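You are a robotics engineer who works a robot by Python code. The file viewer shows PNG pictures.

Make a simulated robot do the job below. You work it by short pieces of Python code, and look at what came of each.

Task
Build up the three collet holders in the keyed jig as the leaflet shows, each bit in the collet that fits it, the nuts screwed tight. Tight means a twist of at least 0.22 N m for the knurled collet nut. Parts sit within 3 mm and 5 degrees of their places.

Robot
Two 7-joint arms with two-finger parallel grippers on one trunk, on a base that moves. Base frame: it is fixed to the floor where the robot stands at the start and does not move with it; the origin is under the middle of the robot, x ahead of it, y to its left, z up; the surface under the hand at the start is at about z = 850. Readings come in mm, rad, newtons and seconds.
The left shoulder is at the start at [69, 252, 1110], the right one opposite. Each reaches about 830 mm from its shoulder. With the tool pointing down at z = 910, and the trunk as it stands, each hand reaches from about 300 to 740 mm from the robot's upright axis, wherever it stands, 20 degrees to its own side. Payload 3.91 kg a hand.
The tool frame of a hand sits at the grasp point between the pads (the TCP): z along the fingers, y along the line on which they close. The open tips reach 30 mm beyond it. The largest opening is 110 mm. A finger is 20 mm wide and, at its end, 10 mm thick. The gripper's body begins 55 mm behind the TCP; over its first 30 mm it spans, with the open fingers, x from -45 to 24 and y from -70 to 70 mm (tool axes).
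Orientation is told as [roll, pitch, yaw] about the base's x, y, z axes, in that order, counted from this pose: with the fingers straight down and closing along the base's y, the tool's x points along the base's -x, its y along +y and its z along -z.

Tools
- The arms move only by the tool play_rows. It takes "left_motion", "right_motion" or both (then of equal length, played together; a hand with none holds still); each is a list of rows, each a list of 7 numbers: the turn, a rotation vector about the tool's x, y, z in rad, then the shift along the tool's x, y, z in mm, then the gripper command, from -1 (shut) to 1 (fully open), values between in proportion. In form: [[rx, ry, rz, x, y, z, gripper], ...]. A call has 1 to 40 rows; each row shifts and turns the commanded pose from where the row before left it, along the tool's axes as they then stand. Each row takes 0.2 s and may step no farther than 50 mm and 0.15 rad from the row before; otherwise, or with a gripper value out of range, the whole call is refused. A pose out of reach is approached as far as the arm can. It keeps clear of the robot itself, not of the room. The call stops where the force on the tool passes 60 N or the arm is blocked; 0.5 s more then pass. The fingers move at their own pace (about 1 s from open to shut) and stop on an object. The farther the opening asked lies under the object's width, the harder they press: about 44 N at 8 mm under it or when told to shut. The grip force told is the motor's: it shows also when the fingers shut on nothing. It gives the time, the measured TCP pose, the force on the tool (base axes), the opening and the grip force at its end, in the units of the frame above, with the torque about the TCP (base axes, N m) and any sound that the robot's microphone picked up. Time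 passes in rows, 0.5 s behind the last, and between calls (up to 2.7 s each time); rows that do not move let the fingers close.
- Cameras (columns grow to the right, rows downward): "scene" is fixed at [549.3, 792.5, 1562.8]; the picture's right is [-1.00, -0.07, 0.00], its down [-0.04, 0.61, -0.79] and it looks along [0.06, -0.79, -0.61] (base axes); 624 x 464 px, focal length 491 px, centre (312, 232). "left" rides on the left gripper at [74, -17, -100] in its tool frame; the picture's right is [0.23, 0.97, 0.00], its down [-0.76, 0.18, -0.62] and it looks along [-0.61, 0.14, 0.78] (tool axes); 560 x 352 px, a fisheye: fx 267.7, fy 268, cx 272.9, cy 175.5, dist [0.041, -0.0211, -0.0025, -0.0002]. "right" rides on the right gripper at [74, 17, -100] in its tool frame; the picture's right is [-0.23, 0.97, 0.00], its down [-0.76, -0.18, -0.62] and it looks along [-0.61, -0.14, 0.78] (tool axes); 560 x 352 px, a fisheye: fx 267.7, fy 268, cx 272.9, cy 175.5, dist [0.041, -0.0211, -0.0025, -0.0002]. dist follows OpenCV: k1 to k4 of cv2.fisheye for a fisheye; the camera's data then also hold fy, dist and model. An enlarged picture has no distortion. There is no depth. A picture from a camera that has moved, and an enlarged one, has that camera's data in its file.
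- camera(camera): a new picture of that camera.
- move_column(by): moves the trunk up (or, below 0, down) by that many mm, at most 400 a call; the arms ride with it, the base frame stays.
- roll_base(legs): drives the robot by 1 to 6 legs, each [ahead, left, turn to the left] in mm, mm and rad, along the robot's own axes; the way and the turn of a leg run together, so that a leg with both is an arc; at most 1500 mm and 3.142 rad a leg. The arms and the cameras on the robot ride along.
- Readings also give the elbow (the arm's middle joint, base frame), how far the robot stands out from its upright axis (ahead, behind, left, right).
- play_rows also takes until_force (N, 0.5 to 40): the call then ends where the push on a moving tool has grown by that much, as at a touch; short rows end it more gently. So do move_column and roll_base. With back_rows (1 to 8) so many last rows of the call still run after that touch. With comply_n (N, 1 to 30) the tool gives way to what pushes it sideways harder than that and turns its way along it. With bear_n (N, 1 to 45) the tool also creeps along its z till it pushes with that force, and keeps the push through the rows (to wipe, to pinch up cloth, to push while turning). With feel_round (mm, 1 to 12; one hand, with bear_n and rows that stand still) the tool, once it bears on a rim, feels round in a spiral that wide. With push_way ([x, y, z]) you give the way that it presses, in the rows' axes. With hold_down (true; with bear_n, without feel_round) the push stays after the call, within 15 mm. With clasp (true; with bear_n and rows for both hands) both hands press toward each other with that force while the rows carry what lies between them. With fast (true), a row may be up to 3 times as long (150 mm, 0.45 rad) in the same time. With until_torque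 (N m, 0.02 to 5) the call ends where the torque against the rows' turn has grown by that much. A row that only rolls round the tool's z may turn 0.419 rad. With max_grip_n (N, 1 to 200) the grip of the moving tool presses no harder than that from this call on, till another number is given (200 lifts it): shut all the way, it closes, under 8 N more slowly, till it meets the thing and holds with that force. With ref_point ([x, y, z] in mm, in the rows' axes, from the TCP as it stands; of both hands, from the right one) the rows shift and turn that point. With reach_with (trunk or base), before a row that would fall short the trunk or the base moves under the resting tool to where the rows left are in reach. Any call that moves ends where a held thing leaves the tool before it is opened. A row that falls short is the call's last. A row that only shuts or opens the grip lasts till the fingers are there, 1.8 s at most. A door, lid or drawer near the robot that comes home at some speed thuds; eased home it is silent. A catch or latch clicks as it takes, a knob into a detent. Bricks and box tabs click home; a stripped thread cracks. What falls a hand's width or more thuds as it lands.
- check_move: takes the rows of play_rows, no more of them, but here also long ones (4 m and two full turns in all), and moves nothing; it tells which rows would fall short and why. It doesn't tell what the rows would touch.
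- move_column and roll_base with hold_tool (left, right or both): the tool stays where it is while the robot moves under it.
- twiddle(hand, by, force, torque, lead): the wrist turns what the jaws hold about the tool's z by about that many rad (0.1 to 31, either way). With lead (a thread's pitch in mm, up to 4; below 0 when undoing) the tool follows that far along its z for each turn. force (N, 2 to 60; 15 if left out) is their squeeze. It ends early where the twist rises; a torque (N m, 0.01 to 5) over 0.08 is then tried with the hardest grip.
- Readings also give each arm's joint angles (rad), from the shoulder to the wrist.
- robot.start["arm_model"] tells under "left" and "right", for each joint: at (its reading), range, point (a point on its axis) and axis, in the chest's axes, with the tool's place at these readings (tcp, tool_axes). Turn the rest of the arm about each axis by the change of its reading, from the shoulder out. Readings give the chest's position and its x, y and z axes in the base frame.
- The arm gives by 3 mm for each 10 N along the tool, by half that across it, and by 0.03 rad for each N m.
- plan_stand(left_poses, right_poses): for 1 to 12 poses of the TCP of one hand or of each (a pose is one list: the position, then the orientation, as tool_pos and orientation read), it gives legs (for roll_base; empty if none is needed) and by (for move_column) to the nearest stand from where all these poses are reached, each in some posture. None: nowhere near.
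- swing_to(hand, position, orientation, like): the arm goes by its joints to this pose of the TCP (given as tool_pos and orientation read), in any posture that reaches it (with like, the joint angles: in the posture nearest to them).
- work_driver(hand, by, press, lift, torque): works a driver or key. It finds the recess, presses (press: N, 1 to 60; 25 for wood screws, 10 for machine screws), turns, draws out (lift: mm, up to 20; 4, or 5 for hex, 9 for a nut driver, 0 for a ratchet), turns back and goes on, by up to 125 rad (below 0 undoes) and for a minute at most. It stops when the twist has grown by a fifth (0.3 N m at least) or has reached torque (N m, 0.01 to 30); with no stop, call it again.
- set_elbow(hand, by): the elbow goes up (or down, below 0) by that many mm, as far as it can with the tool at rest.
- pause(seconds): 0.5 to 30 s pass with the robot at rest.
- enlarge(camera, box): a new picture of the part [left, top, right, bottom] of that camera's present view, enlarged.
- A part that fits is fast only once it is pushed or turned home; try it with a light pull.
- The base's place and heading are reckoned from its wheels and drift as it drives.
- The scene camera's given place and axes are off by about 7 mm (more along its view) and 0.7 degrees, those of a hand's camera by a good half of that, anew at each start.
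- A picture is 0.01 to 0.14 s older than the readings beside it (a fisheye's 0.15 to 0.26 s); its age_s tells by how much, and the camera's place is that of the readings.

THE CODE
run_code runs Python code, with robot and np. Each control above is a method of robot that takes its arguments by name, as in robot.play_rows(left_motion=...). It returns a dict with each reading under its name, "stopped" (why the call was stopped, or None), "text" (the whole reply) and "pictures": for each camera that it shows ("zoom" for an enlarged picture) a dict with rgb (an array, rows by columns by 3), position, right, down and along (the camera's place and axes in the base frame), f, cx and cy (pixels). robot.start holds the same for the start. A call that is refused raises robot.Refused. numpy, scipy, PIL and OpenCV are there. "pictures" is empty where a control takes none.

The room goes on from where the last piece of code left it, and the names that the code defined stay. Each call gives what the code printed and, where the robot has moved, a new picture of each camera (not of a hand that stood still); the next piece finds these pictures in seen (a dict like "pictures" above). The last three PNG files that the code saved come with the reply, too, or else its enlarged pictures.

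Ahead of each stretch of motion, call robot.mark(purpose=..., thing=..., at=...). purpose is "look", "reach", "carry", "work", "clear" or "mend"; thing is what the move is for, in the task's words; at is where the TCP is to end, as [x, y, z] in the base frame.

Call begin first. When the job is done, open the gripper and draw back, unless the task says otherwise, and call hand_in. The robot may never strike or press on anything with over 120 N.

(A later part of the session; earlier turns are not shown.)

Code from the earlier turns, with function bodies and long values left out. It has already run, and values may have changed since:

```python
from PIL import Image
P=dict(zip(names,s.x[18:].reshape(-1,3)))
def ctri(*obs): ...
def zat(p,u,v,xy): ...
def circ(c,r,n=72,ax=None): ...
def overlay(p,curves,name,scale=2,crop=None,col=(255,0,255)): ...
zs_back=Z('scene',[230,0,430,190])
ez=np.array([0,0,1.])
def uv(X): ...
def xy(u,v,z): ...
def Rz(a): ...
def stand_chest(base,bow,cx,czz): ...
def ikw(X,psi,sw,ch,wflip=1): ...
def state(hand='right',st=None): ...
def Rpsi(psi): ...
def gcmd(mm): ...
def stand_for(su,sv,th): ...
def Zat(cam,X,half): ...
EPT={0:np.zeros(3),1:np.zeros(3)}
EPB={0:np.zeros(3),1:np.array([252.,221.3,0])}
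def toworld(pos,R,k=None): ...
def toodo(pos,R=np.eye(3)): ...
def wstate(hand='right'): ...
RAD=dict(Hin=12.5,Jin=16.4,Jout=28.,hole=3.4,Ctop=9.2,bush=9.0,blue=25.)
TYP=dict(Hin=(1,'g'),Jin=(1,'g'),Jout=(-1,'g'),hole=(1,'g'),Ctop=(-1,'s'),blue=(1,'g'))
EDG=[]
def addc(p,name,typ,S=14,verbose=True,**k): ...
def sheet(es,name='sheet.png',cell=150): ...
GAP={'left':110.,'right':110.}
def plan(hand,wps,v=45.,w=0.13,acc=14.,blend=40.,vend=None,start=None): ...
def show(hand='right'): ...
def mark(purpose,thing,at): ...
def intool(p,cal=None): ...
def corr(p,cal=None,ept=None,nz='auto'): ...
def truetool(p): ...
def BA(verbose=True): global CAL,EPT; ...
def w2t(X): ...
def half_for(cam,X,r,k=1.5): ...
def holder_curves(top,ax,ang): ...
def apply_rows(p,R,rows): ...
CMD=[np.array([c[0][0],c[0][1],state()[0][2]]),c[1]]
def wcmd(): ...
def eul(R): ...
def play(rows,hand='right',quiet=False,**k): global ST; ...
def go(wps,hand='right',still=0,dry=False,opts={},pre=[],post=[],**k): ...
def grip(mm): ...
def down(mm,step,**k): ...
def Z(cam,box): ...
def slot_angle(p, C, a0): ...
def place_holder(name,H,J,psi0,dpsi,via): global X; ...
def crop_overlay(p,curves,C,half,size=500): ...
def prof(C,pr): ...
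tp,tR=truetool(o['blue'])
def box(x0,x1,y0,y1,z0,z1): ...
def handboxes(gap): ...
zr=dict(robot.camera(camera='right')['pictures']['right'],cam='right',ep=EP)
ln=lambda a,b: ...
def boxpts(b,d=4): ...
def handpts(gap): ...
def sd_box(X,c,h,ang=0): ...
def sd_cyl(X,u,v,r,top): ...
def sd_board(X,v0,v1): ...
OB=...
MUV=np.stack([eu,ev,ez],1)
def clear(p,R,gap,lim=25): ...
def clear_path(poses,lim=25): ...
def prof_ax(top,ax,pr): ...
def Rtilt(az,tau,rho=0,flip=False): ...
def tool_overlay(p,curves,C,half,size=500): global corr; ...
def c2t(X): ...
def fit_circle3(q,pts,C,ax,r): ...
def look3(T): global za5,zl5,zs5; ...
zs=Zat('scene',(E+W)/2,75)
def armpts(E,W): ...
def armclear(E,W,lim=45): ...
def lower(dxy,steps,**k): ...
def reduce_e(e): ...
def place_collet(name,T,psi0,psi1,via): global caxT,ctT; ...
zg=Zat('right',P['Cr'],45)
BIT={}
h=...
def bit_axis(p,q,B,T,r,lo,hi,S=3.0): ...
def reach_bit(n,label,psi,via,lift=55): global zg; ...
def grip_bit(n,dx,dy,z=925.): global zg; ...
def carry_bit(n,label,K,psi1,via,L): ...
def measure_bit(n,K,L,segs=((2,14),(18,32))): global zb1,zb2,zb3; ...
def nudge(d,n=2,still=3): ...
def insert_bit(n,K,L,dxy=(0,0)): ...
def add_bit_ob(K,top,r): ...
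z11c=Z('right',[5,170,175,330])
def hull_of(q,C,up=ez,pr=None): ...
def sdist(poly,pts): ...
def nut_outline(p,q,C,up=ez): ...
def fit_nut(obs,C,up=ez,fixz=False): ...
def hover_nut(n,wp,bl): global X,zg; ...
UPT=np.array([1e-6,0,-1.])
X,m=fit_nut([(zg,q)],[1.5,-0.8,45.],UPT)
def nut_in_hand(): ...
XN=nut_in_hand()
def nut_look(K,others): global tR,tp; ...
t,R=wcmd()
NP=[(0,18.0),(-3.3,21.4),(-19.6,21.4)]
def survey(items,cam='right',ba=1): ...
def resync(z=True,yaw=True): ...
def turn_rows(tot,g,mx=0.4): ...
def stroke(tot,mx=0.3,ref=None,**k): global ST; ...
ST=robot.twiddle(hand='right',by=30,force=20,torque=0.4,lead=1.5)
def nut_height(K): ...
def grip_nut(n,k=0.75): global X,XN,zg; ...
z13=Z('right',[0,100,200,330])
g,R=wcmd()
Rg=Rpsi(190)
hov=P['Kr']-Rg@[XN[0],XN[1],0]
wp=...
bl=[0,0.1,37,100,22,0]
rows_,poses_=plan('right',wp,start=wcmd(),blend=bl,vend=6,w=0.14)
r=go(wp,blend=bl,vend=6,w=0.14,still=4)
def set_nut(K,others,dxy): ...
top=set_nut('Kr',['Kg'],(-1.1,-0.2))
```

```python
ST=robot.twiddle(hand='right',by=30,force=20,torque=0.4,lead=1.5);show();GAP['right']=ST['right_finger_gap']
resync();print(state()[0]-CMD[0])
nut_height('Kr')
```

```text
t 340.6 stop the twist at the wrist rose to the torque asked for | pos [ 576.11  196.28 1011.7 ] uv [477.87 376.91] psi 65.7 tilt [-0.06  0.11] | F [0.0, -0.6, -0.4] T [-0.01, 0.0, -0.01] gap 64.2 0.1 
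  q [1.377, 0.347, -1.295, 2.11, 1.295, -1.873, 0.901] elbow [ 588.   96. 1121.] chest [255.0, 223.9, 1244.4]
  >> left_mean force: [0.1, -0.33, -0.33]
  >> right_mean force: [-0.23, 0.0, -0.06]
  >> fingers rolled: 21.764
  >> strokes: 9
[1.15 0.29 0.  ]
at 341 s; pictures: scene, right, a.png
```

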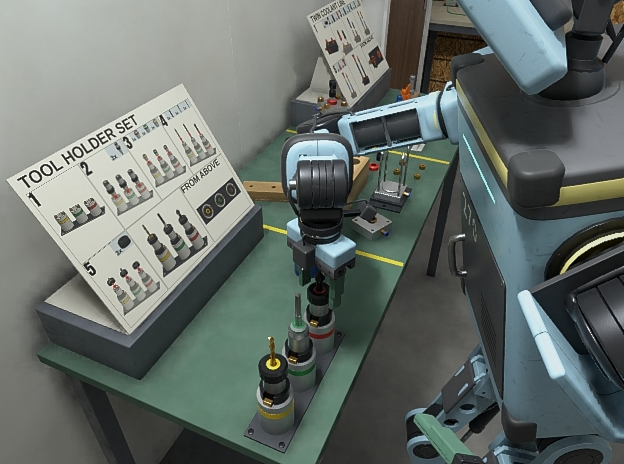

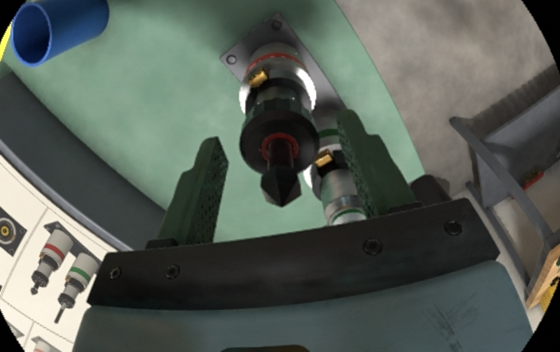

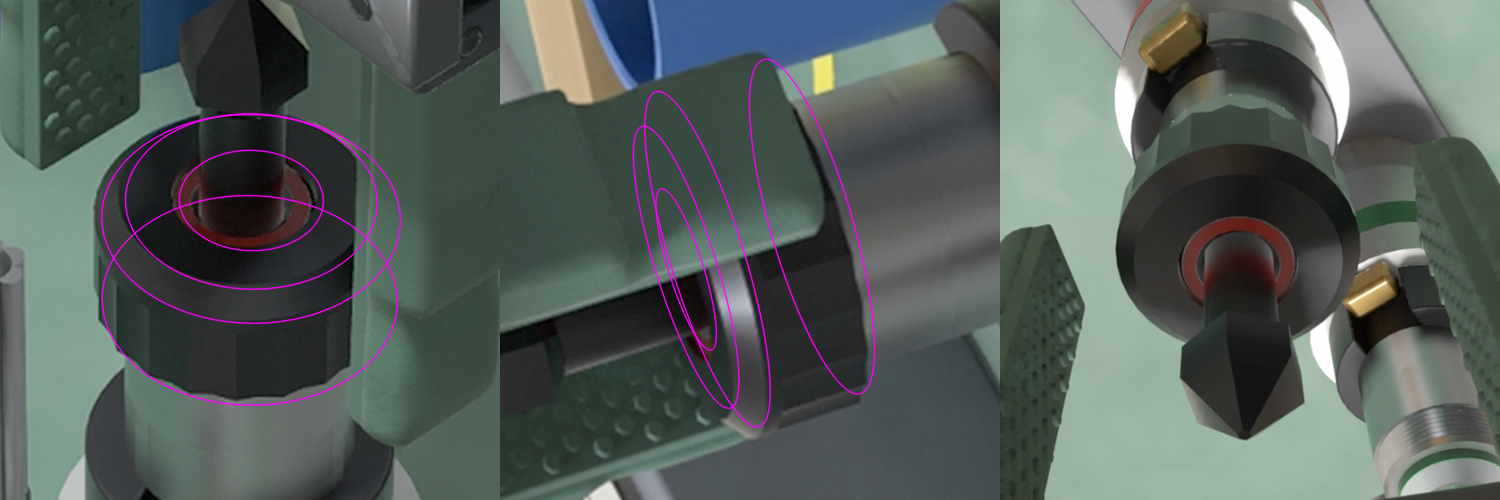

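```python
zb0=Z('scene',[390,150,624,464])
bx=np.array([*ST['robot x, y, heading'][:2],0]);hd0=0.0375+EPT[1][2];bw=toworld(bx,np.eye(3))[0]
def rb(x,y,z): return bw+Rz(hd0)@[x,y,z]
cs=[np.array([rb(x,-220,z),rb(x,220,z)]) for x,z in ((0,850),(50,850),(100,850))]+[np.array([rb(-200,y,850),rb(100,y,850)]) for y in (-220,-150,0,150)]
overlay(zb0,cs,'a.png')
OB['cyl']=lambda X:sd_box(X,[762,-384,932],[37,37,83],42.5)
print(uv(ctri((zs_back,318,197),(z11c,70,470))[0]) if 0 else '')
for su,sv,th in ((375,0,31.5),(395,25,31.5),(385,20,30)):
    b,hd=stand_for(su,sv,th);chv=stand_chest((b[0],b[1],hd),np.radians(13),6.6,1242);S=chv[0]+chv[1]@[20,-252,0];print(su,sv,uv(b))
    p=P['N3f']+[0,0,18]
    for sw in (0,20,40):
        r=ikw(p,0,sw,chv,-1);print('  ',sw,r[0],uv(r[1]).round(),armclear(r[1],p+[0,0,190],70))
    for sw in (-25,0):
        r=ikw(P['Kg']+[0,0,20],90,sw,chv,-1);print('  Kg',sw,r[0],uv(r[1]).round(),armclear(r[1],P['Kg']+[0,0,210],70))
for psi in (-90,-70,-50,-30,-15,0): print(psi,clear(P['N3f']+[0,0,18],Rpsi(psi),60,45),clear(P['N3f']+[0,0,70],Rpsi(psi),60,45))
Image.fromarray(z11c['rgb']).save('b.png');Image.fromarray(z13['rgb']).save('c.png')
```

```text
375 0 [221.16 201.28   0.  ]
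   0 [ 0.55  1.31 -0.42  0.72  1.47 -1.33 -0.2 ] [ 590. -242. 1153.] {'board2': 70, 'cyl': 23, 'cyltop': 9}
   20 [ 0.93  1.4  -1.12  0.72  1.8  -1.2  -0.21] [ 599. -242. 1181.] {'cyl': 29, 'cyltop': 14}
   40 [ 1.6   1.39 -2.11  0.72  2.15 -1.08 -0.26] [ 613. -233. 1205.] {'cyl': 35, 'cyltop': 20}
  Kg -25 [ 1.44 -0.04 -1.32  1.67  1.23 -1.85  0.59] [ 620.  199. 1128.] {'bitKg': 69}
  Kg 0 [ 1.75 -0.01 -1.62  1.67  1.51 -1.52  0.66] [ 642.  201. 1219.] {}
395 25 [241.16 226.28   0.  ]
   0 [ 0.3   1.32 -0.17  0.74  1.47 -1.33 -0.24] [ 594. -230. 1153.] {'cyl': 24, 'cyltop': 12}
   20 [ 0.59  1.43 -0.78  0.74  1.8  -1.2  -0.25] [ 603. -231. 1182.] {'cyl': 30, 'cyltop': 17}
   40 [ 1.55  1.45 -2.07  0.74  2.14 -1.08 -0.3 ] [ 618. -223. 1208.] {'cyl': 36, 'cyltop': 23}
  Kg -25 [ 1.42 -0.01 -1.34  1.8   1.24 -1.87  0.69] [ 644.  216. 1121.] {'bitKg': 68}
  Kg 0 [ 1.75  0.02 -1.63  1.8   1.51 -1.53  0.76] [ 667.  219. 1219.] {}
385 20 [236.48 225.24   0.  ]
   0 [ 0.57  1.31 -0.44  0.68  1.48 -1.33 -0.25] [ 595. -226. 1153.] {'cyl': 25, 'cyltop': 13}
   20 [ 0.93  1.39 -1.12  0.68  1.81 -1.21 -0.26] [ 604. -226. 1179.] {'cyl': 30, 'cyltop': 17}
   40 [ 1.55  1.39 -2.06  0.68  2.16 -1.09 -0.32] [ 617. -219. 1202.] {'cyl': 36, 'cyltop': 22}
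  Kg -25 [ 1.42 -0.03 -1.34  1.77  1.24 -1.87  0.66] [ 636.  209. 1123.] {'bitKg': 68}
  Kg 0 [ 1.75 -0.   -1.63  1.77  1.51 -1.53  0.73] [ 658.  212. 1219.] {}
-90 {'finger-table': 7.2, 'finger-wall': 36.4, 'finger-cyl': 43.2, 'body-wall': 26.4, 'body-cyl': 27.0, 'cam-wall': 44.3, 'wrist-wall': 19.9, 'wrist-cyl': 38.8} {'finger-wall': 36.4, 'finger-cyl': 43.2, 'body-wall': 26.4, 'body-cyl': 27.0, 'cam-wall': 44.3, 'wrist-wall': 19.9}
-70 {'finger-table': 7.2, 'finger-wall': 35.4, 'finger-cyl': 38.0, 'body-wall': 21.5, 'body-cyl': 23.8, 'wrist-wall': 20.1, 'wrist-cyl': 39.2} {'finger-wall': 35.4, 'finger-cyl': 38.0, 'body-wall': 21.5, 'body-cyl': 23.8, 'wrist-wall': 20.1}
-50 {'finger-table': 7.2, 'finger-wall': 39.9, 'finger-cyl': 38.7, 'body-wall': 23.9, 'body-cyl': 28.7, 'wrist-wall': 20.1, 'wrist-cyl': 38.8} {'finger-wall': 39.9, 'finger-cyl': 38.7, 'body-wall': 23.9, 'body-cyl': 28.7, 'wrist-wall': 20.1}
-30 {'finger-table': 7.2, 'finger-cyl': 37.6, 'body-wall': 32.4, 'body-cyl': 24.1, 'wrist-wall': 19.9, 'wrist-cyl': 38.8} {'finger-cyl': 37.6, 'body-wall': 32.4, 'body-cyl': 24.1, 'wrist-wall': 19.9}
-15 {'finger-table': 7.2, 'finger-cyl': 42.4, 'body-wall': 32.8, 'body-cyl': 26.0, 'cam-cyl': 40.7, 'wrist-wall': 19.9, 'wrist-cyl': 38.8} {'finger-cyl': 42.4, 'body-wall': 32.8, 'body-cyl': 26.0, 'cam-cyl': 44.2, 'wrist-wall': 19.9}
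0 {'finger-table': 7.2, 'body-wall': 36.4, 'body-cyl': 37.4, 'cam-cyl': 14.4, 'wrist-wall': 19.9, 'wrist-cyl': 38.8} {'body-wall': 36.4, 'body-cyl': 37.4, 'cam-cyl': 27.2, 'wrist-wall': 19.9}
at 341 s; pictures: a.png, b.png, c.png
```

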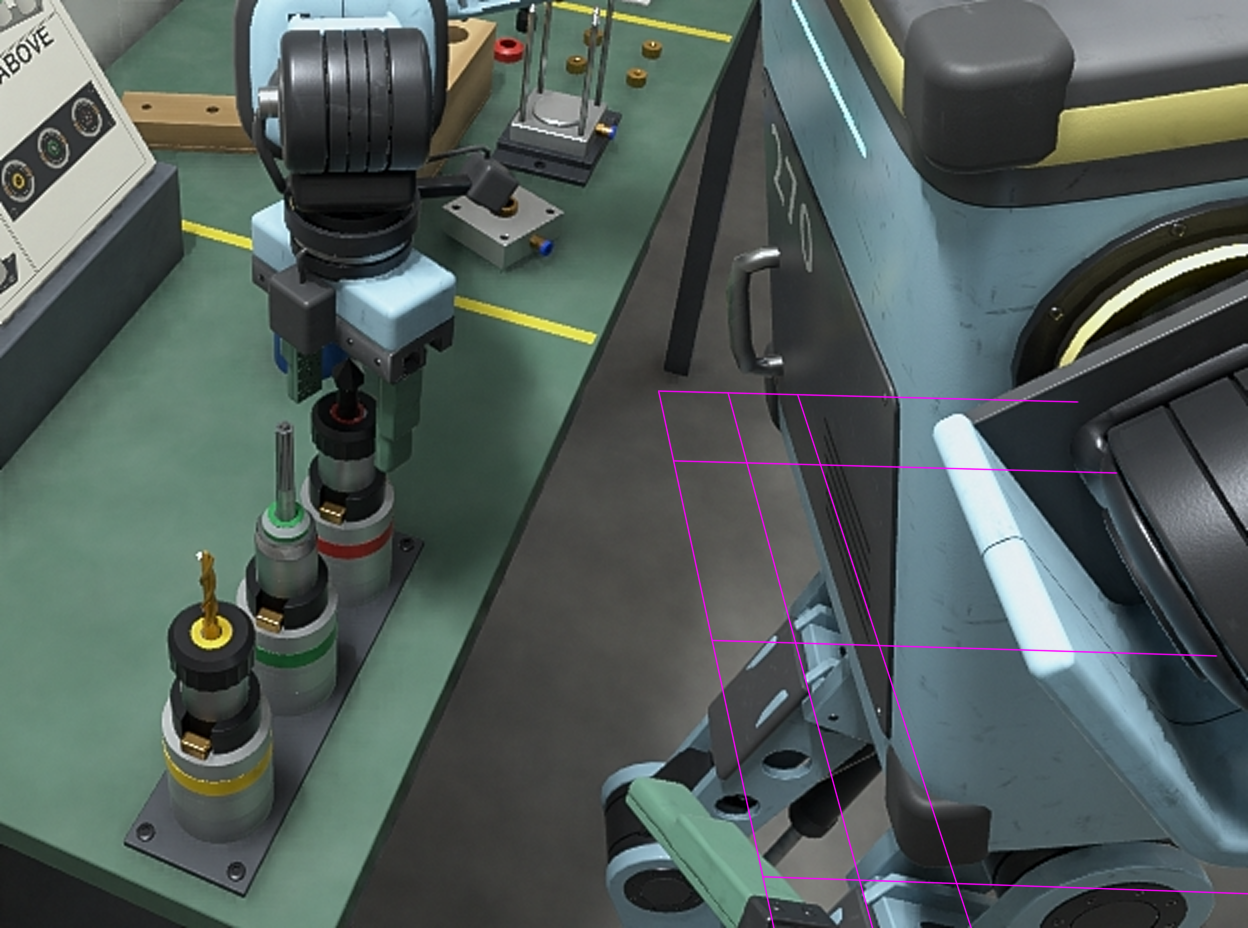

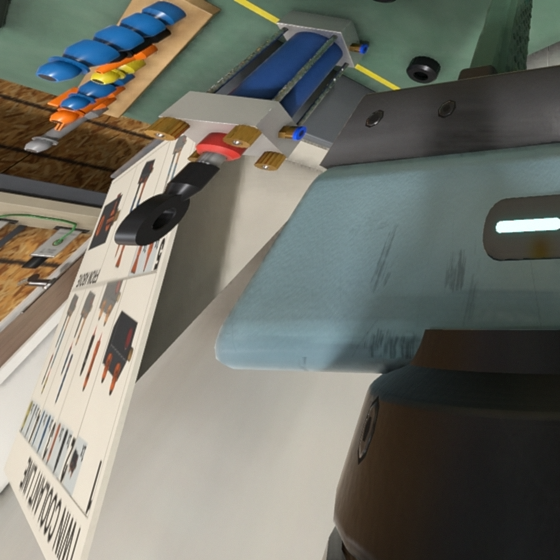

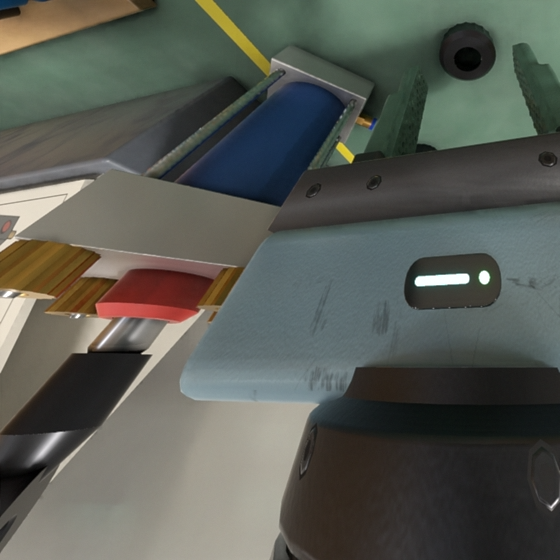

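```python
print('eye top',uv(ctri((zs_back,318,197),(z11c,122,241))[0]),'eye hole',uv(zat(z11c,160,219,xy(762,-384,0))))
g,R=wcmd();mark('clear','collet nut',g+[0,0,100])
wp=[(g+[0,0,100],R,64),(xy(545,230,1110),None),(xy(595,20,1110),Rpsi(-15),60)];bl=[0,28,100,0]
rows_,poses_=plan('right',wp,start=wcmd(),blend=bl);print(len(rows_),clear_path(poses_,40))
r=go(wp,blend=bl);assert r and not r['stopped']
b,hd=stand_for(428,78,35);c0=toworld(np.array(ST['chest position']),np.eye(3))[0];h0=0.0375+EPT[1][2];b0=c0-Rz(h0)@[6.6,0,0];b0[2]=0
dth=hd-h0;dd=Rz(-h0-dth/2)@(b-b0)*(dth/2)/np.sin(dth/2);print(uv(b0),uv(b),dd,dth)
mark('reach','collet nut',P['N3f']+[0,0,18])
ST0=ST;ST=robot.roll_base(legs=[[float(dd[0]),float(dd[1]),float(dth)]]);show();print(ST['robot x, y, heading'],ST['chest axes'],ST['stands out'])
```

```text
eye top [ 757.24 -373.05 1059.03] eye hole [ 765.24 -383.63 1043.8 ]
17 {'finger-Tr': (15.7, 0), 'finger-bitKr': (22.1, 0), 'body-bitKg': (37.5, 0), 'body-bitKr': (38.1, 0)}
t 344.5 stop None | pos [ 568.98 -178.25 1111.2 ] uv [595.86  21.38] psi -14.9 tilt [-0.06  0.  ] | F [0.7, -0.3, -0.3] T [-0.02, 0.01, -0.02] gap 61.4 0.1 
  q [1.712, 1.581, -1.272, 2.257, 1.714, -1.742, 1.328] elbow [ 425. -232. 1248.] chest [255.5, 223.8, 1244.2]
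  >> right joints allow a turn about the tool's z of: [1.571, -4.189]
  meas-cmd [1.28 1.01 1.2 ] [-0.06 -0.    0.08]
  err [1.27 1.01 1.2 ] 17 rows
[159.11 295.4    0.  ] [262.16 269.51   0.  ] [ 78.49 -71.97   0.  ] 0.22971581248404935
t 346.1 stop None | pos [ 743.57 -153.22 1112.5 ] uv [752.16 103.12] psi -1.8 tilt [-0.11  0.17] | F [0.3, -0.3, -0.7] T [-0.02, -0.02, 0.01] gap 61.4 0.2 
  q [1.712, 1.58, -1.272, 2.257, 1.714, -1.744, 1.328] elbow [ 640. -186. 1244.] chest [348.2, 165.1, 1243.4]
[344.4, 168.3, 0.262] [[0.9424, 0.2536, -0.2181], [-0.2597, 0.9657, 0.0007], [0.2108, 0.056, 0.9759]] [353.0, 280.0, 577.0, 653.0]
at 346 s; pictures: scene, right, left
```

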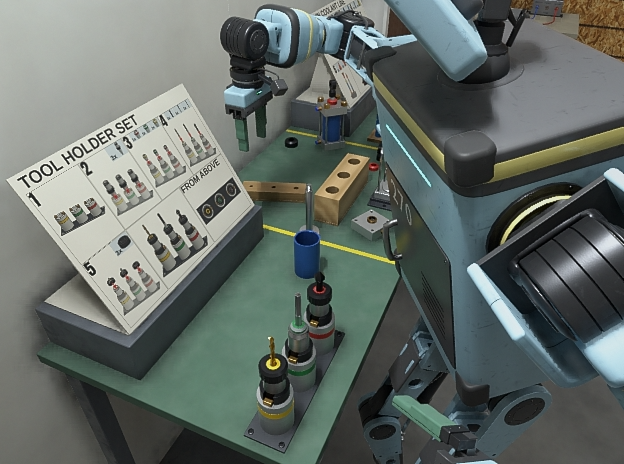

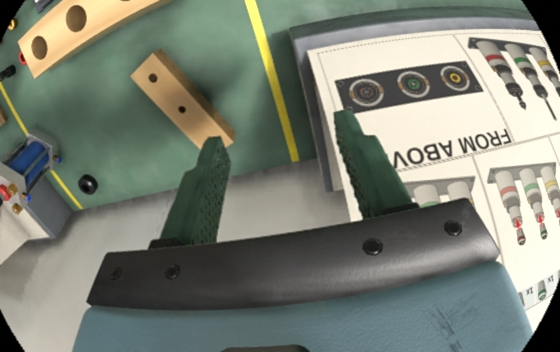

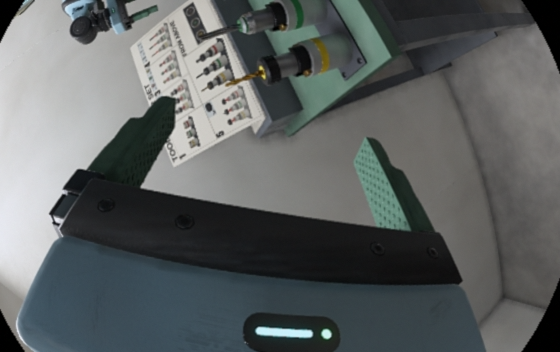

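```python
ST=robot.pause(seconds=0.5)
b2=np.array([*ST['robot x, y, heading'][:2],0]);w2=toworld(b2,np.eye(3),1)[0]
EP=2;EPB[2]=b2;EPT[2]=np.array([*(w2-b2)[:2],EPT[1][2]])
hA=np.arctan2(-ST0['chest axes'][1][0],ST0['chest axes'][1][1]);hB=np.arctan2(-ST['chest axes'][1][0],ST['chest axes'][1][1])
cA,cB=np.array(ST0['chest position']),np.array(ST['chest position']);pc=Rz(hB-hA)@(CMD[0]-cA)+cB;pc[2]=CMD[0][2]
print(pc-state()[0]);CMD[0]=np.array([*(0.5*(pc+state()[0]))[:2],pc[2]]);CMD[1]=Rz(hB-hA)@CMD[1];print(eul(state()[1])-eul(CMD[1]))
n0=len(EDG)
zl=Zat('left',P['Kg'],26);addc(zl,'Kg','Ctop',S=40)
TYP.update(bh1=(1,'g'),bh2=(1,'g'));RAD.update(bh1=6.5,bh2=5.5);P['bh1']=BIT['csk'][0].copy();P['bh2']=BIT['reamer'][0].copy()
for n in ('bh1','bh2'):
    addc(Zat('scene',P[n],22),n,n,S=15);addc(Zat('right',P[n],24),n,n,S=40)
z14=Zat('right',P['N3f'],24)
sheet(EDG[n0:]);BA(1)
C,m=fit_nut([(z14,corr(z14))],P['N3f'],fixz=True);print(C-P['N3f'],m)
z15=Z('right',[0,125,110,260])
cs=[xy(762,-384,0)+c@(MUV@Rz(np.radians(42.5))).T for c in box(-37,37,-37,37,849,1002)]+[circ(xy(762,-384,z),15) for z in (1030,1057)]
overlay(z15,cs,'a.png');overlay(Zat('scene',xy(780,-370,970),45),cs,'b.png')
```

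```text
[-0.21 -1.85 -2.9 ]
[-0.11  0.06  0.24]
   left Kg Ctop 72 10.1 [-6.  9.];   scene bh1 bh1 89 12.0 [ 0. -1.];   right bh1 bh1 85 12.0 [ 0. -5.];   scene bh2 bh2 90 11.8 [1. 0.];   right bh2 bh2 82 11.5 [-1. -9.];chi2 422.1 1045 rms 0.21 bad []
scene [ 5.71 -2.18 -8.87] [ 0.44 -0.21 -0.33] sd [1.08 0.64 0.75] [0.03 0.05 0.04]
left [ 2.73  3.51 -2.11] [-0.05 -0.34  0.13] sd [0.53 0.48 0.48] [0.06 0.07 0.04]
right [-3.57 -2.24  0.76] [-0.29 -0.18  0.19] sd [0.12 0.21 0.28] [0.04 0.03 0.03]
{1: (array([-0.52,  2.06]), 0.0042), 2: (array([-0.44,  0.35]), 0.0068)} {'Ctop': 9.73, 'Hin': 12.9, 'Jin': 16.56, 'Jout': 28.0, 'bh1': 6.65, 'bh2': 5.65, 'blue': 25.02, 'hole': 3.71}
Cg [703.43 -22.37 882.98] [670.73 213.13] [0.53 0.56 0.37]
Cr [ 278.47 -516.53  882.9 ] [ 434.57 -394.33] [0.57 0.52 0.38]
Cy [ 475.09 -494.98  882.93] [ 612.8  -308.54] [0.57 0.51 0.38]
H1 [ 570.85 -223.73  986.9 ] [612.77 -20.88] [0.5  0.48 0.36]
H2 [ 544.87 -297.2   986.89] [612.74 -98.81] [0.51 0.47 0.36]
H3 [ 518.85 -370.65  986.9 ] [ 612.66 -176.73] [0.53 0.47 0.36]
Jg [603.86 276.28 924.95] [477.4  461.59] [0.65 0.56 0.33]
Jr [575.39 196.21 924.95] [477.22 376.6 ] [0.6  0.53 0.33]
Jy [632.31 356.32 924.97] [477.58 546.53] [0.7  0.58 0.33]
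Kg [603.41 276.41 993.07] [476.94 461.56] [0.64 0.55 0.31]
Kr [574.52 196.26 992.97] [476.38 376.37] [0.59 0.54 0.32]
Ky [631.43 356.33 993.18] [476.74 546.25] [0.7  0.57 0.32]
N1 [725.23 101.98 868.34] [649.89 337.65] [0.87 0.94 0.76]
N2 [ 624.44 -480.12  868.35] [ 748.68 -244.79] [0.95 1.23 0.76]
N3 [ 715.06 -600.85  868.35] [ 874.32 -328.46] [0.99 1.41 0.76]
Tg [603.59 276.45 984.94] [477.09 461.66] [0.65 0.55 0.32]
Tr [574.85 196.28 984.92] [476.68 376.5 ] [0.6  0.56 0.33]
Ty [631.72 356.37 984.96] [477.   546.39] [0.7  0.58 0.32]
left [ 354.8  585.  1116.9] cam err [ 0.44 -1.03  1.24] tool err [-0.09  0.14 -0.04] mrad [0.24 0.17 0.05]
right [ 680.2 -113.9 1210.8] cam err [ 0.29  0.35 -0.71] tool err [-0.06 -0.01 -0.02] mrad [-0.17 -0.01  0.02]
[ 0.06 -1.22 -0.  ] 1.3
at 347 s; pictures: scene, sheet.png, a.png, b.png
```

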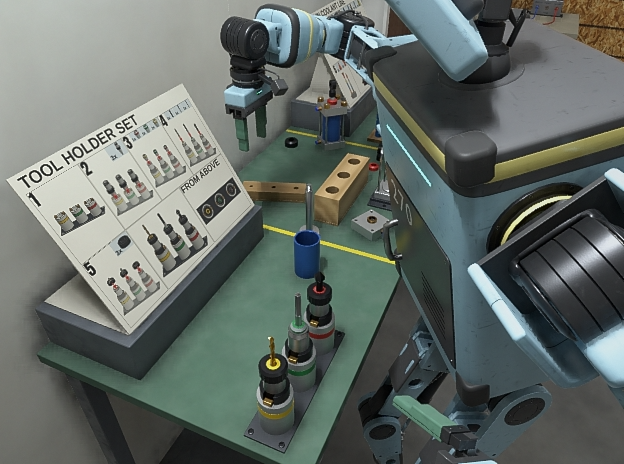

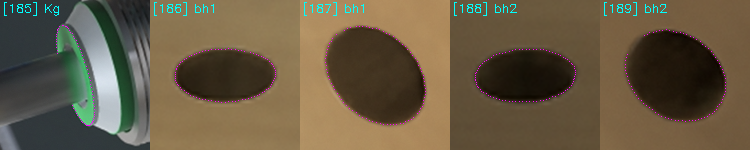

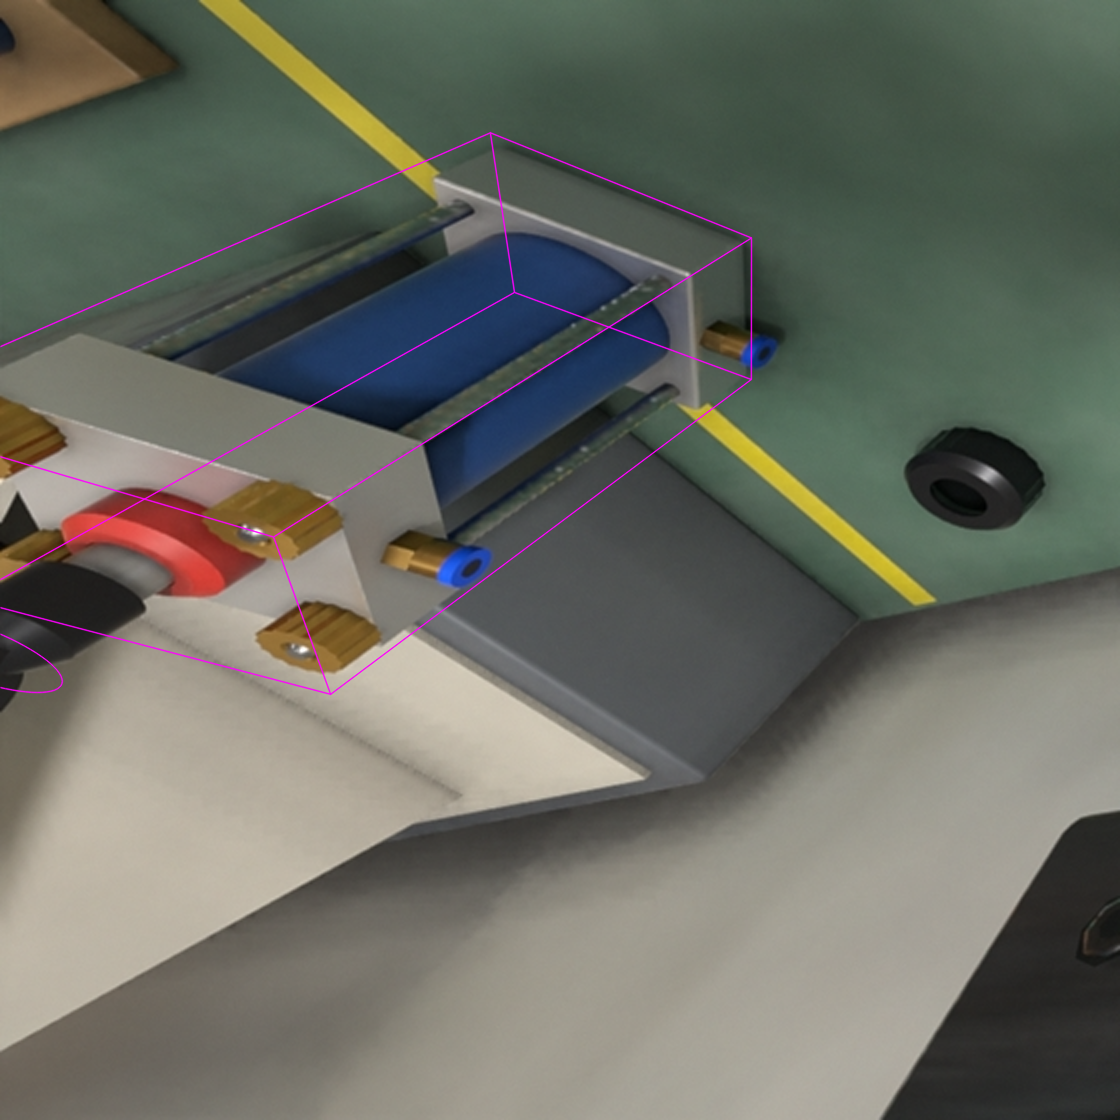

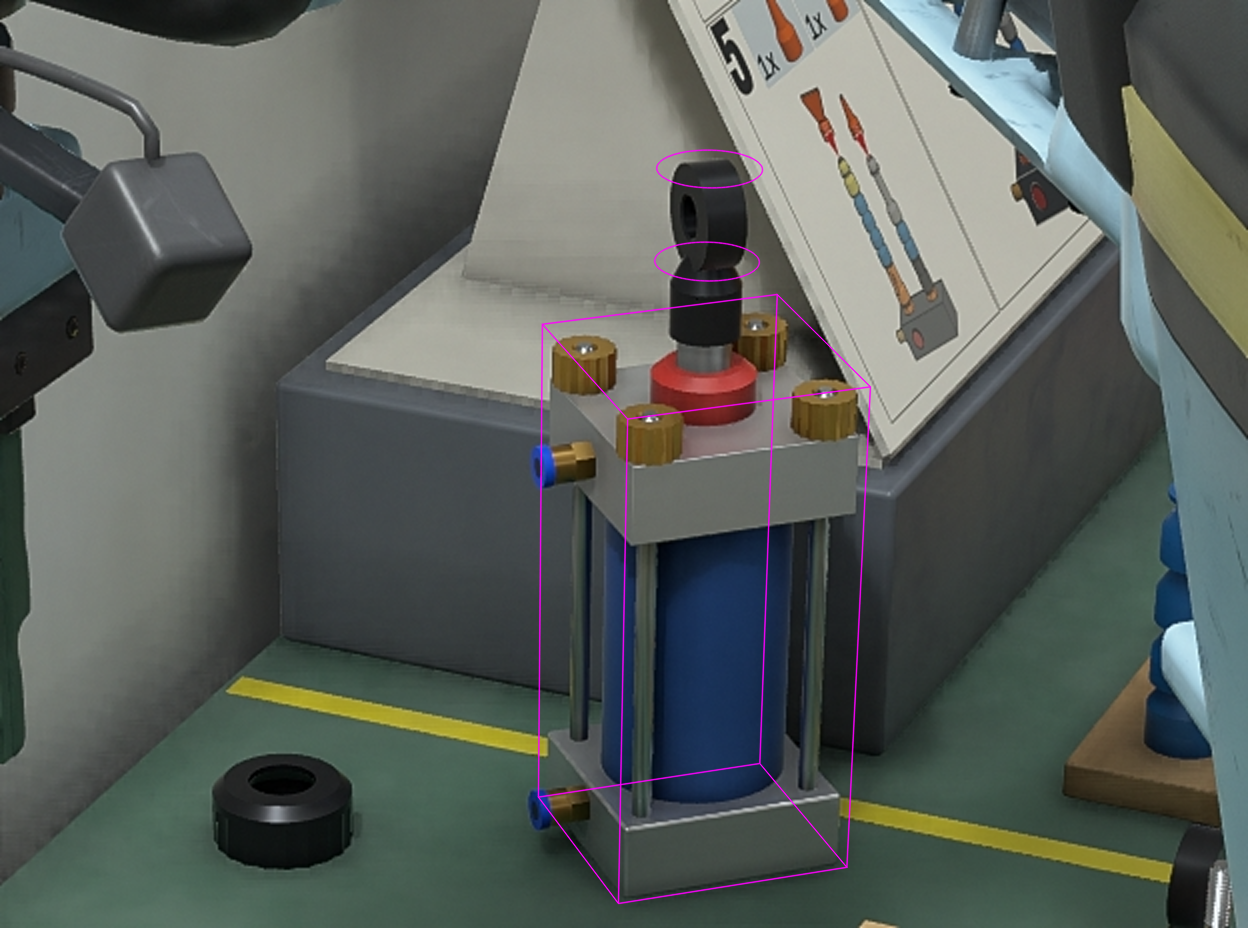

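```python
OB['cyl']=lambda X:sd_box(X,[762,-384,926],[37,37,77],42.5);OB['fit']=lambda X:sd_cyl(X,797,-352,9,982)
CMD[0][2]+=1.0
P['N3f']=P['N3f']+[-0.2,-0.3,0.3];GN=P['N3f']+[0,0,17.5]
hover_nut('N3f',[(xy(835,-170,1075),None),(GN+[0,0,150],Rpsi(-20),60),(GN+[0,0,65],Rpsi(-20),60)],[0,80,55,0])
def arm_now(dz=0):
    global S
    ch=(np.array(ST['chest position']),np.array(ST['chest axes']).T);S=toworld(ch[0]+ch[1]@[20,-252,0],np.eye(3))[0]
    E=toworld(np.array(ST['right_elbow']),np.eye(3))[0];t,R=wstate();W=t-190*R[:,2];print('now',uv(S),armclear(E,W,70))
    w=(W-S)/np.linalg.norm(W-S);o=np.cross(w,ez);o/=np.linalg.norm(o);u_=np.cross(o,w);sw=np.degrees(np.arctan2((E-S)@u_,(E-S)@o));print('swivel',sw)
    for s_ in (sw,sw+15):
        r=ikw(toodo(GN)[0],-20,s_,ch,-1)
        if r: E2=toworld(r[1],np.eye(3))[0];print(round(s_),r[0],uv(E2),armclear(E2,GN+[0,0,190],70))
arm_now();go([(GN,Rpsi(-20))],dry=True)
Image.fromarray(Zat('scene',xy(820,-330,1020),65)['rgb']).save('b.png')
```

```text
17 {'finger-board': (38.0, 0), 'wrist-wall': (20.2, 13), 'body-wall': (32.4, 13), 'finger-cyl': (39.9, 13), 'body-cyl': (24.1, 16)} {'finger-table': 7.0, 'finger-cyl': 39.9, 'body-wall': 32.4, 'body-cyl': 23.9, 'body-fit': 33.1, 'wrist-wall': 20.2, 'wrist-cyl': 38.5, 'wrist-fit': 31.5}
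t 350.7 stop None | pos [ 717.13 -600.62  952.  ] uv [ 876.2  -327.55] psi -19.8 tilt [-0.23  0.06] | F [-0.4, -0.3, 0.7] T [0.01, 0.0, 0.0] gap 61.4 0.0 
  q [1.557, 1.705, -1.834, 0.834, 1.943, -1.23, 0.016] elbow [ 610. -207. 1233.] chest [347.2, 167.4, 1242.4]
  >> left_mean force: [-0.04, -0.2, -0.23]
  >> right_mean force: [-0.07, -0.12, 0.15]
  >> right joints allow a turn about the tool's z of: [2.967, -2.967]
  meas-cmd [1.34 1.62 1.04] [-0.23  0.06  0.19]
  err [1.33 1.63 1.04] 20 rows
[-0.  -0.  82.5] [-1.87 -2.78 84.64] 0.85
now [ 431.31   78.16 1237.96] {'cyltop': 63}
swivel 28.0177822006198
28 [-0.33  1.45  0.02  0.67  1.95 -1.16 -0.07] [ 624.05 -190.46 1188.22] {'cyl': 46, 'cyltop': 25, 'fit': 62}
43 [-0.12  1.53 -0.44  0.67  2.22 -1.08 -0.11] [ 635.01 -184.76 1203.93] {'cyl': 50, 'cyltop': 29, 'fit': 67}
NOT MOVED 5 every row is in reach
at 351 s; pictures: scene, right, a.png, b.png
```

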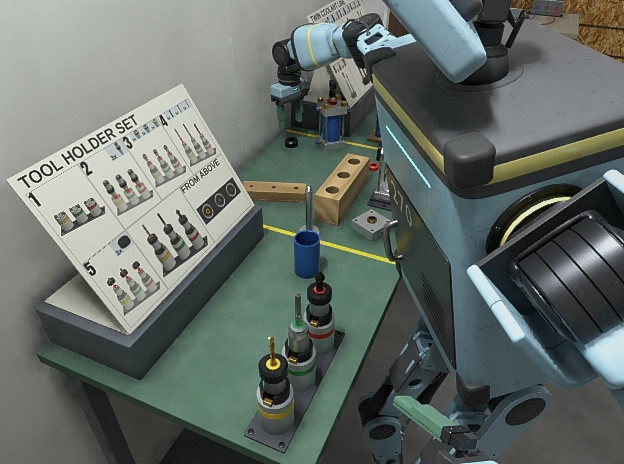

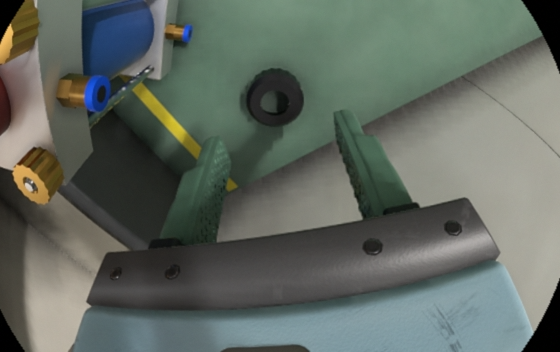

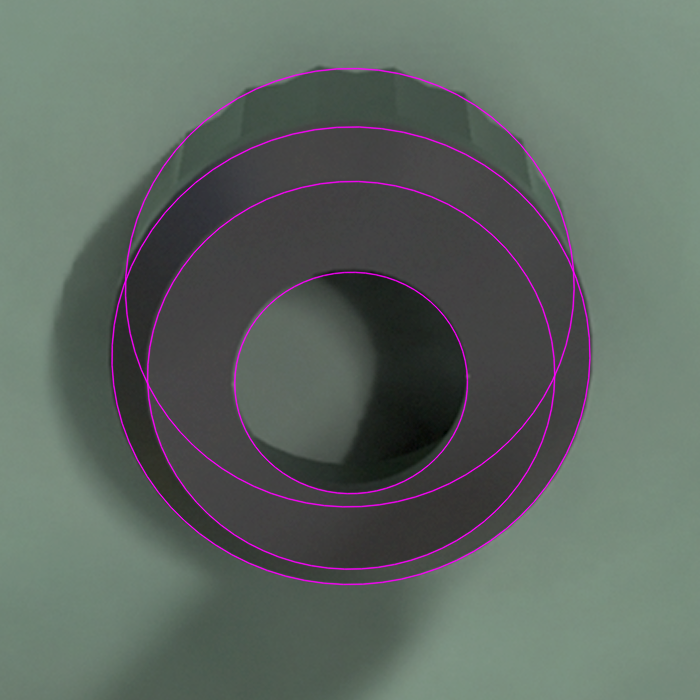

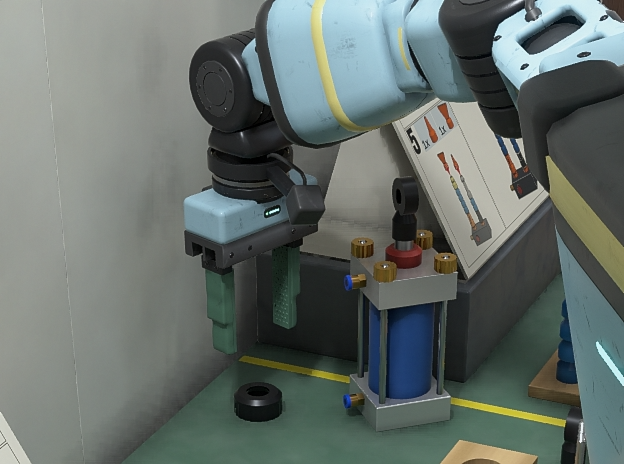

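```python
grip_nut('N3f');arm_now()
g,R=wcmd();Rg=Rpsi(190);hov=P['Kg']-Rg@[XN[0],XN[1],0];hov[2]=1106
wp=[(np.array([g[0],g[1],1000]),R),(np.array([g[0],g[1],1070]),R),(xy(790,-60,1118),Rpsi(45)),(xy(680,250,1128),Rpsi(125)),(hov+[0,0,24],Rg),(hov,Rg)];bl=[0,0.1,35,120,120,20,0]
rows_,poses_=plan('right',wp,start=wcmd(),blend=bl,vend=6,w=0.145,acc=10);print(len(rows_),clear_path([(p,R_,43) for p,R_,_ in poses_],45))
go(wp,blend=bl,vend=6,w=0.145,acc=10,dry=True)
```

```text
fixed z [-1.16 -2.64 83.03] 0.89
t 353.2 stop None | pos [ 716.36 -604.52  888.1 ] uv [ 876.78 -331.49] psi -19.9 tilt [-0.17  0.06] | F [0.4, -0.6, 0.8] T [0.01, -0.04, -0.03] gap 61.4 0.1 
  q [1.395, 1.543, -2.094, 0.654, 2.374, -1.054, -0.154] elbow [ 642. -181. 1210.] chest [347.1, 167.4, 1242.4]
  >> right joints allow a turn about the tool's z of: [3.142, -2.793]
  meas-cmd [ 1.04 -0.32  2.26] [-0.17  0.06  0.08]
  err [ 1.05 -0.31  2.26] 11 rows
nut in hand [ 1.16  0.16 19.35] 46 0.12
t 354.6 stop None | pos [ 716.75 -602.82  887.7 ] uv [ 876.58 -329.75] psi -19.8 tilt [-0.17  0.  ] | F [0.6, -0.3, -0.7] T [0.03, 0.04, 0.0] gap 41.9 44.3 
  q [1.398, 1.548, -2.091, 0.665, 2.36, -1.052, -0.145] elbow [ 636. -181. 1211.] chest [347.1, 167.4, 1242.4]
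  >> right joints allow a turn about the tool's z of: [3.142, -2.793]
  meas-cmd [1.9  0.67 1.86] [-0.17  0.    0.19]
nut in hand [ 0.27 -0.16 18.39] 57 0.11
now [ 431.21   78.13 1237.96] {'cyl': 55, 'cyltop': 33}
swivel 49.546998861387
50 [ 0.96  1.55 -1.63  0.67  2.34 -1.05 -0.14] [ 640.41 -181.14 1209.68] {'cyl': 52, 'cyltop': 31, 'fit': 70}
65 [ 2.13  1.48 -3.04  0.67  2.63 -1.   -0.23] [ 653.81 -170.7  1220.16] {'cyl': 57, 'cyltop': 35}
36 {'finger-table': (14.1, 0), 'body-wall': (32.9, 0), 'body-cyl': (22.7, 0), 'body-fit': (33.1, 0), 'cam-fit': (42.0, 0), 'wrist-wall': (20.7, 0), 'wrist-cyl': (37.2, 0), 'wrist-fit': (34.4, 0), 'finger-bitKg': (22.2, 35)}
NOT MOVED 36 every row is in reach
at 355 s; pictures: scene, right, 807_zoom.png, 809_zoom.png
```

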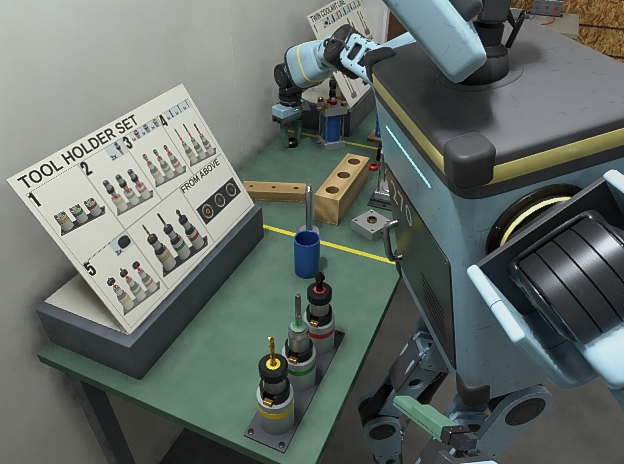

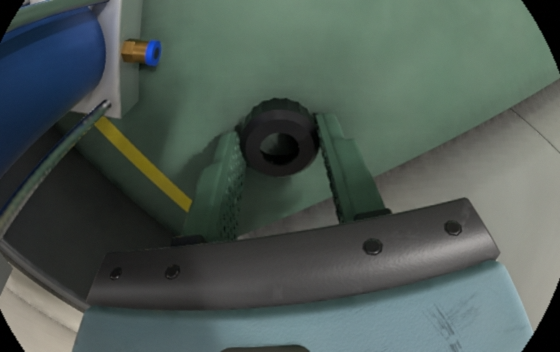

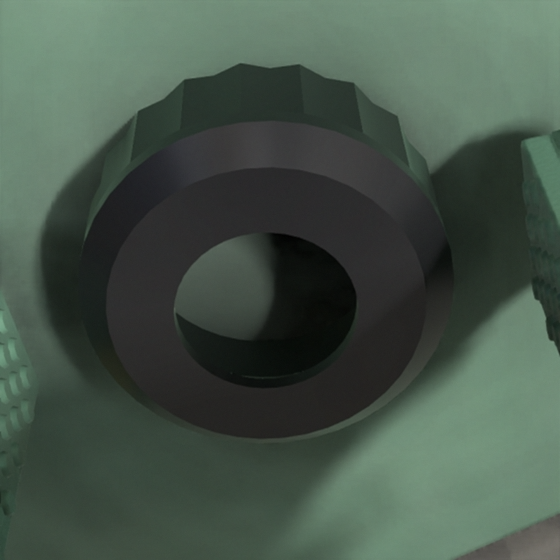

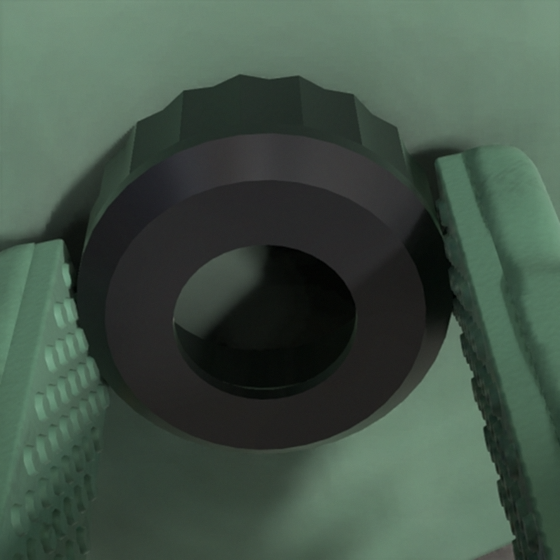

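```python
mark('carry','collet nut',P['Kg']+[0,0,24])
r=go(wp,blend=bl,vend=6,w=0.145,acc=10,still=4)
if r:
    XN=nut_in_hand();top=nut_look('Kg',['Kg'])
```

```text
t 362.7 stop None | pos [ 602.03  276.81 1107.8 ] uv [475.5  461.48] psi 190.0 tilt [0.23 0.  ] | F [0.4, 0.6, -2.0] T [-0.01, -0.02, 0.03] gap 41.9 43.1 
  q [1.845, 0.112, -1.442, 2.021, 1.684, -1.672, -0.791] elbow [ 708.  260. 1262.] chest [346.6, 165.7, 1243.7]
  >> left_mean force: [0.11, 0.08, -0.19]
  >> right_mean force: [-0.01, 0.18, -0.85]
  >> right joints allow a turn about the tool's z of: [3.84, -2.094]
  meas-cmd [-1.09  0.53  1.8 ] [ 0.23 -0.    0.01]
  err [-1.09  0.52  1.8 ] 40 rows
nut in hand [-3.24 -0.91 23.17] 22 0.26
   right Kg Ctop 72 8.3 [ 16. -11.];
chi2 426.8 1057 rms 0.21 bad []
right [ 680.2 -113.9 1210.8] cam err [ 0.29  0.45 -0.95] tool err [-0.06  0.09 -0.27] mrad [-0.49 -0.01  0.05]
right [ 673.   246.  1205.9] cam err [-0.63  0.24 -0.98] tool err [-0.04 -0.5   0.09] mrad [ 0.31 -0.09 -0.11]
nut top - collet top [-4.29  3.81 90.44] true-cmd [-0.32  0.68  0.65] tilt [  0.18   0.13 190.15]
at 363 s; pictures: scene, right, sheet.png, a.png
```

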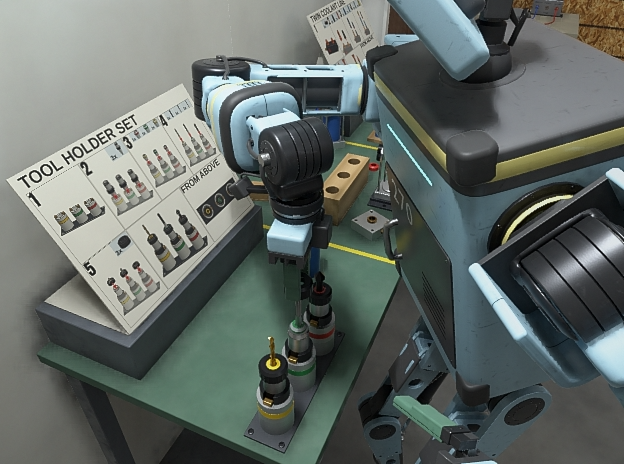

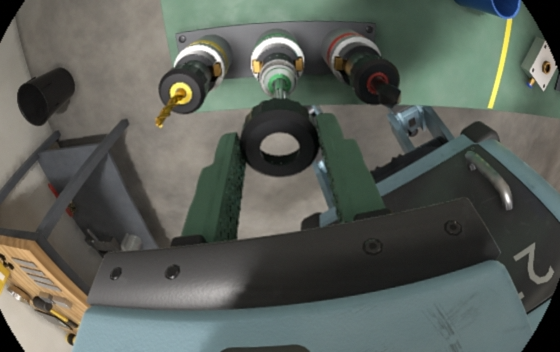

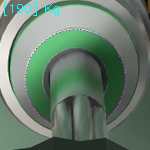

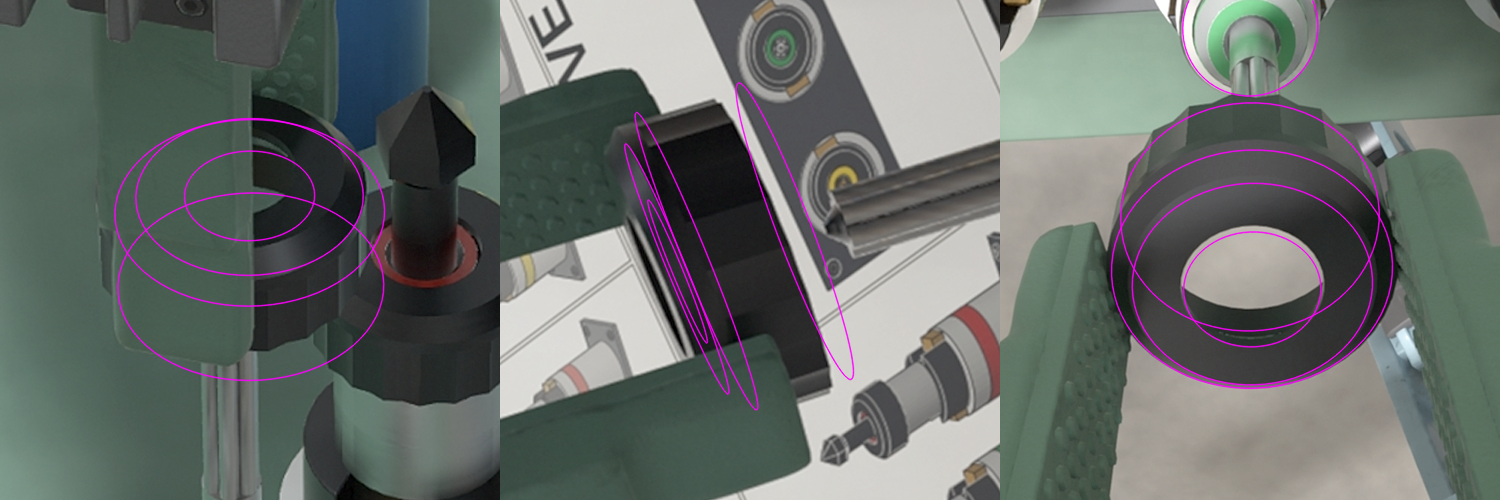

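```python
XN=np.array([0.27,-0.16,18.39]);top=nut_look('Kg',['Kg']);im0=np.array(Image.open('a.png'))
d=P['Kg']-top;assert np.hypot(*d[:2])<2.5
t,R=wcmd();h=-d[2]-13.0;d=np.array([0.8*d[0],0.8*d[1],0])
go([(t+d-[0,0,14],R),(t+d-[0,0,h],R)],v=14,acc=5,vend=3,blend=6,still=4)
top=nut_look('Kg',['Kg'][:0]+['Ky']) if 0 else None
zs=Zat('scene',P['Kg'],32);zl=Zat('left',P['Kg'],36);survey(['Kg'],cam='left',ba=0);zr=Z('right',[205,70,360,225])
o=survey(['blue','pC']);tp,tR=truetool(zr);top=tp+tR@XN;print(top-P['Kg'],tp-wcmd()[0])
cs=prof_ax(top,-tR[:,2],NP+[(0,10.3)])+[circ(P['Tg'],15.3)]
Image.fromarray(np.vstack([im0,np.hstack([crop_overlay(p,cs,top-[0,0,12],40) for p in (zs,zl,zr)])])).save('a.png')
```

```text
right Kg Ctop 72 8.5 [0. 0.];
chi2 426.9 1060 rms 0.21 bad []
right [ 680.2 -113.9 1210.8] cam err [ 0.29  0.45 -0.95] tool err [-0.06  0.09 -0.26] mrad [-0.49 -0.01  0.05]
right [ 673.   246.  1205.9] cam err [-0.64  0.24 -1.05] tool err [-0.05 -0.5   0.02] mrad [ 0.31 -0.08 -0.11]
nut top - collet top [-0.93  2.51 95.3 ] true-cmd [-0.31  0.68  0.72] tilt [  0.18   0.13 190.15]
Traceback (most recent call last):
  File "code96", line 3, in <module>
    d=P['Kg']-top;assert np.hypot(*d[:2])<2.5
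                         ^^^^^^^^^^^^^^^^^^^^
AssertionError
at 363 s; pictures: sheet.png, a.png
```

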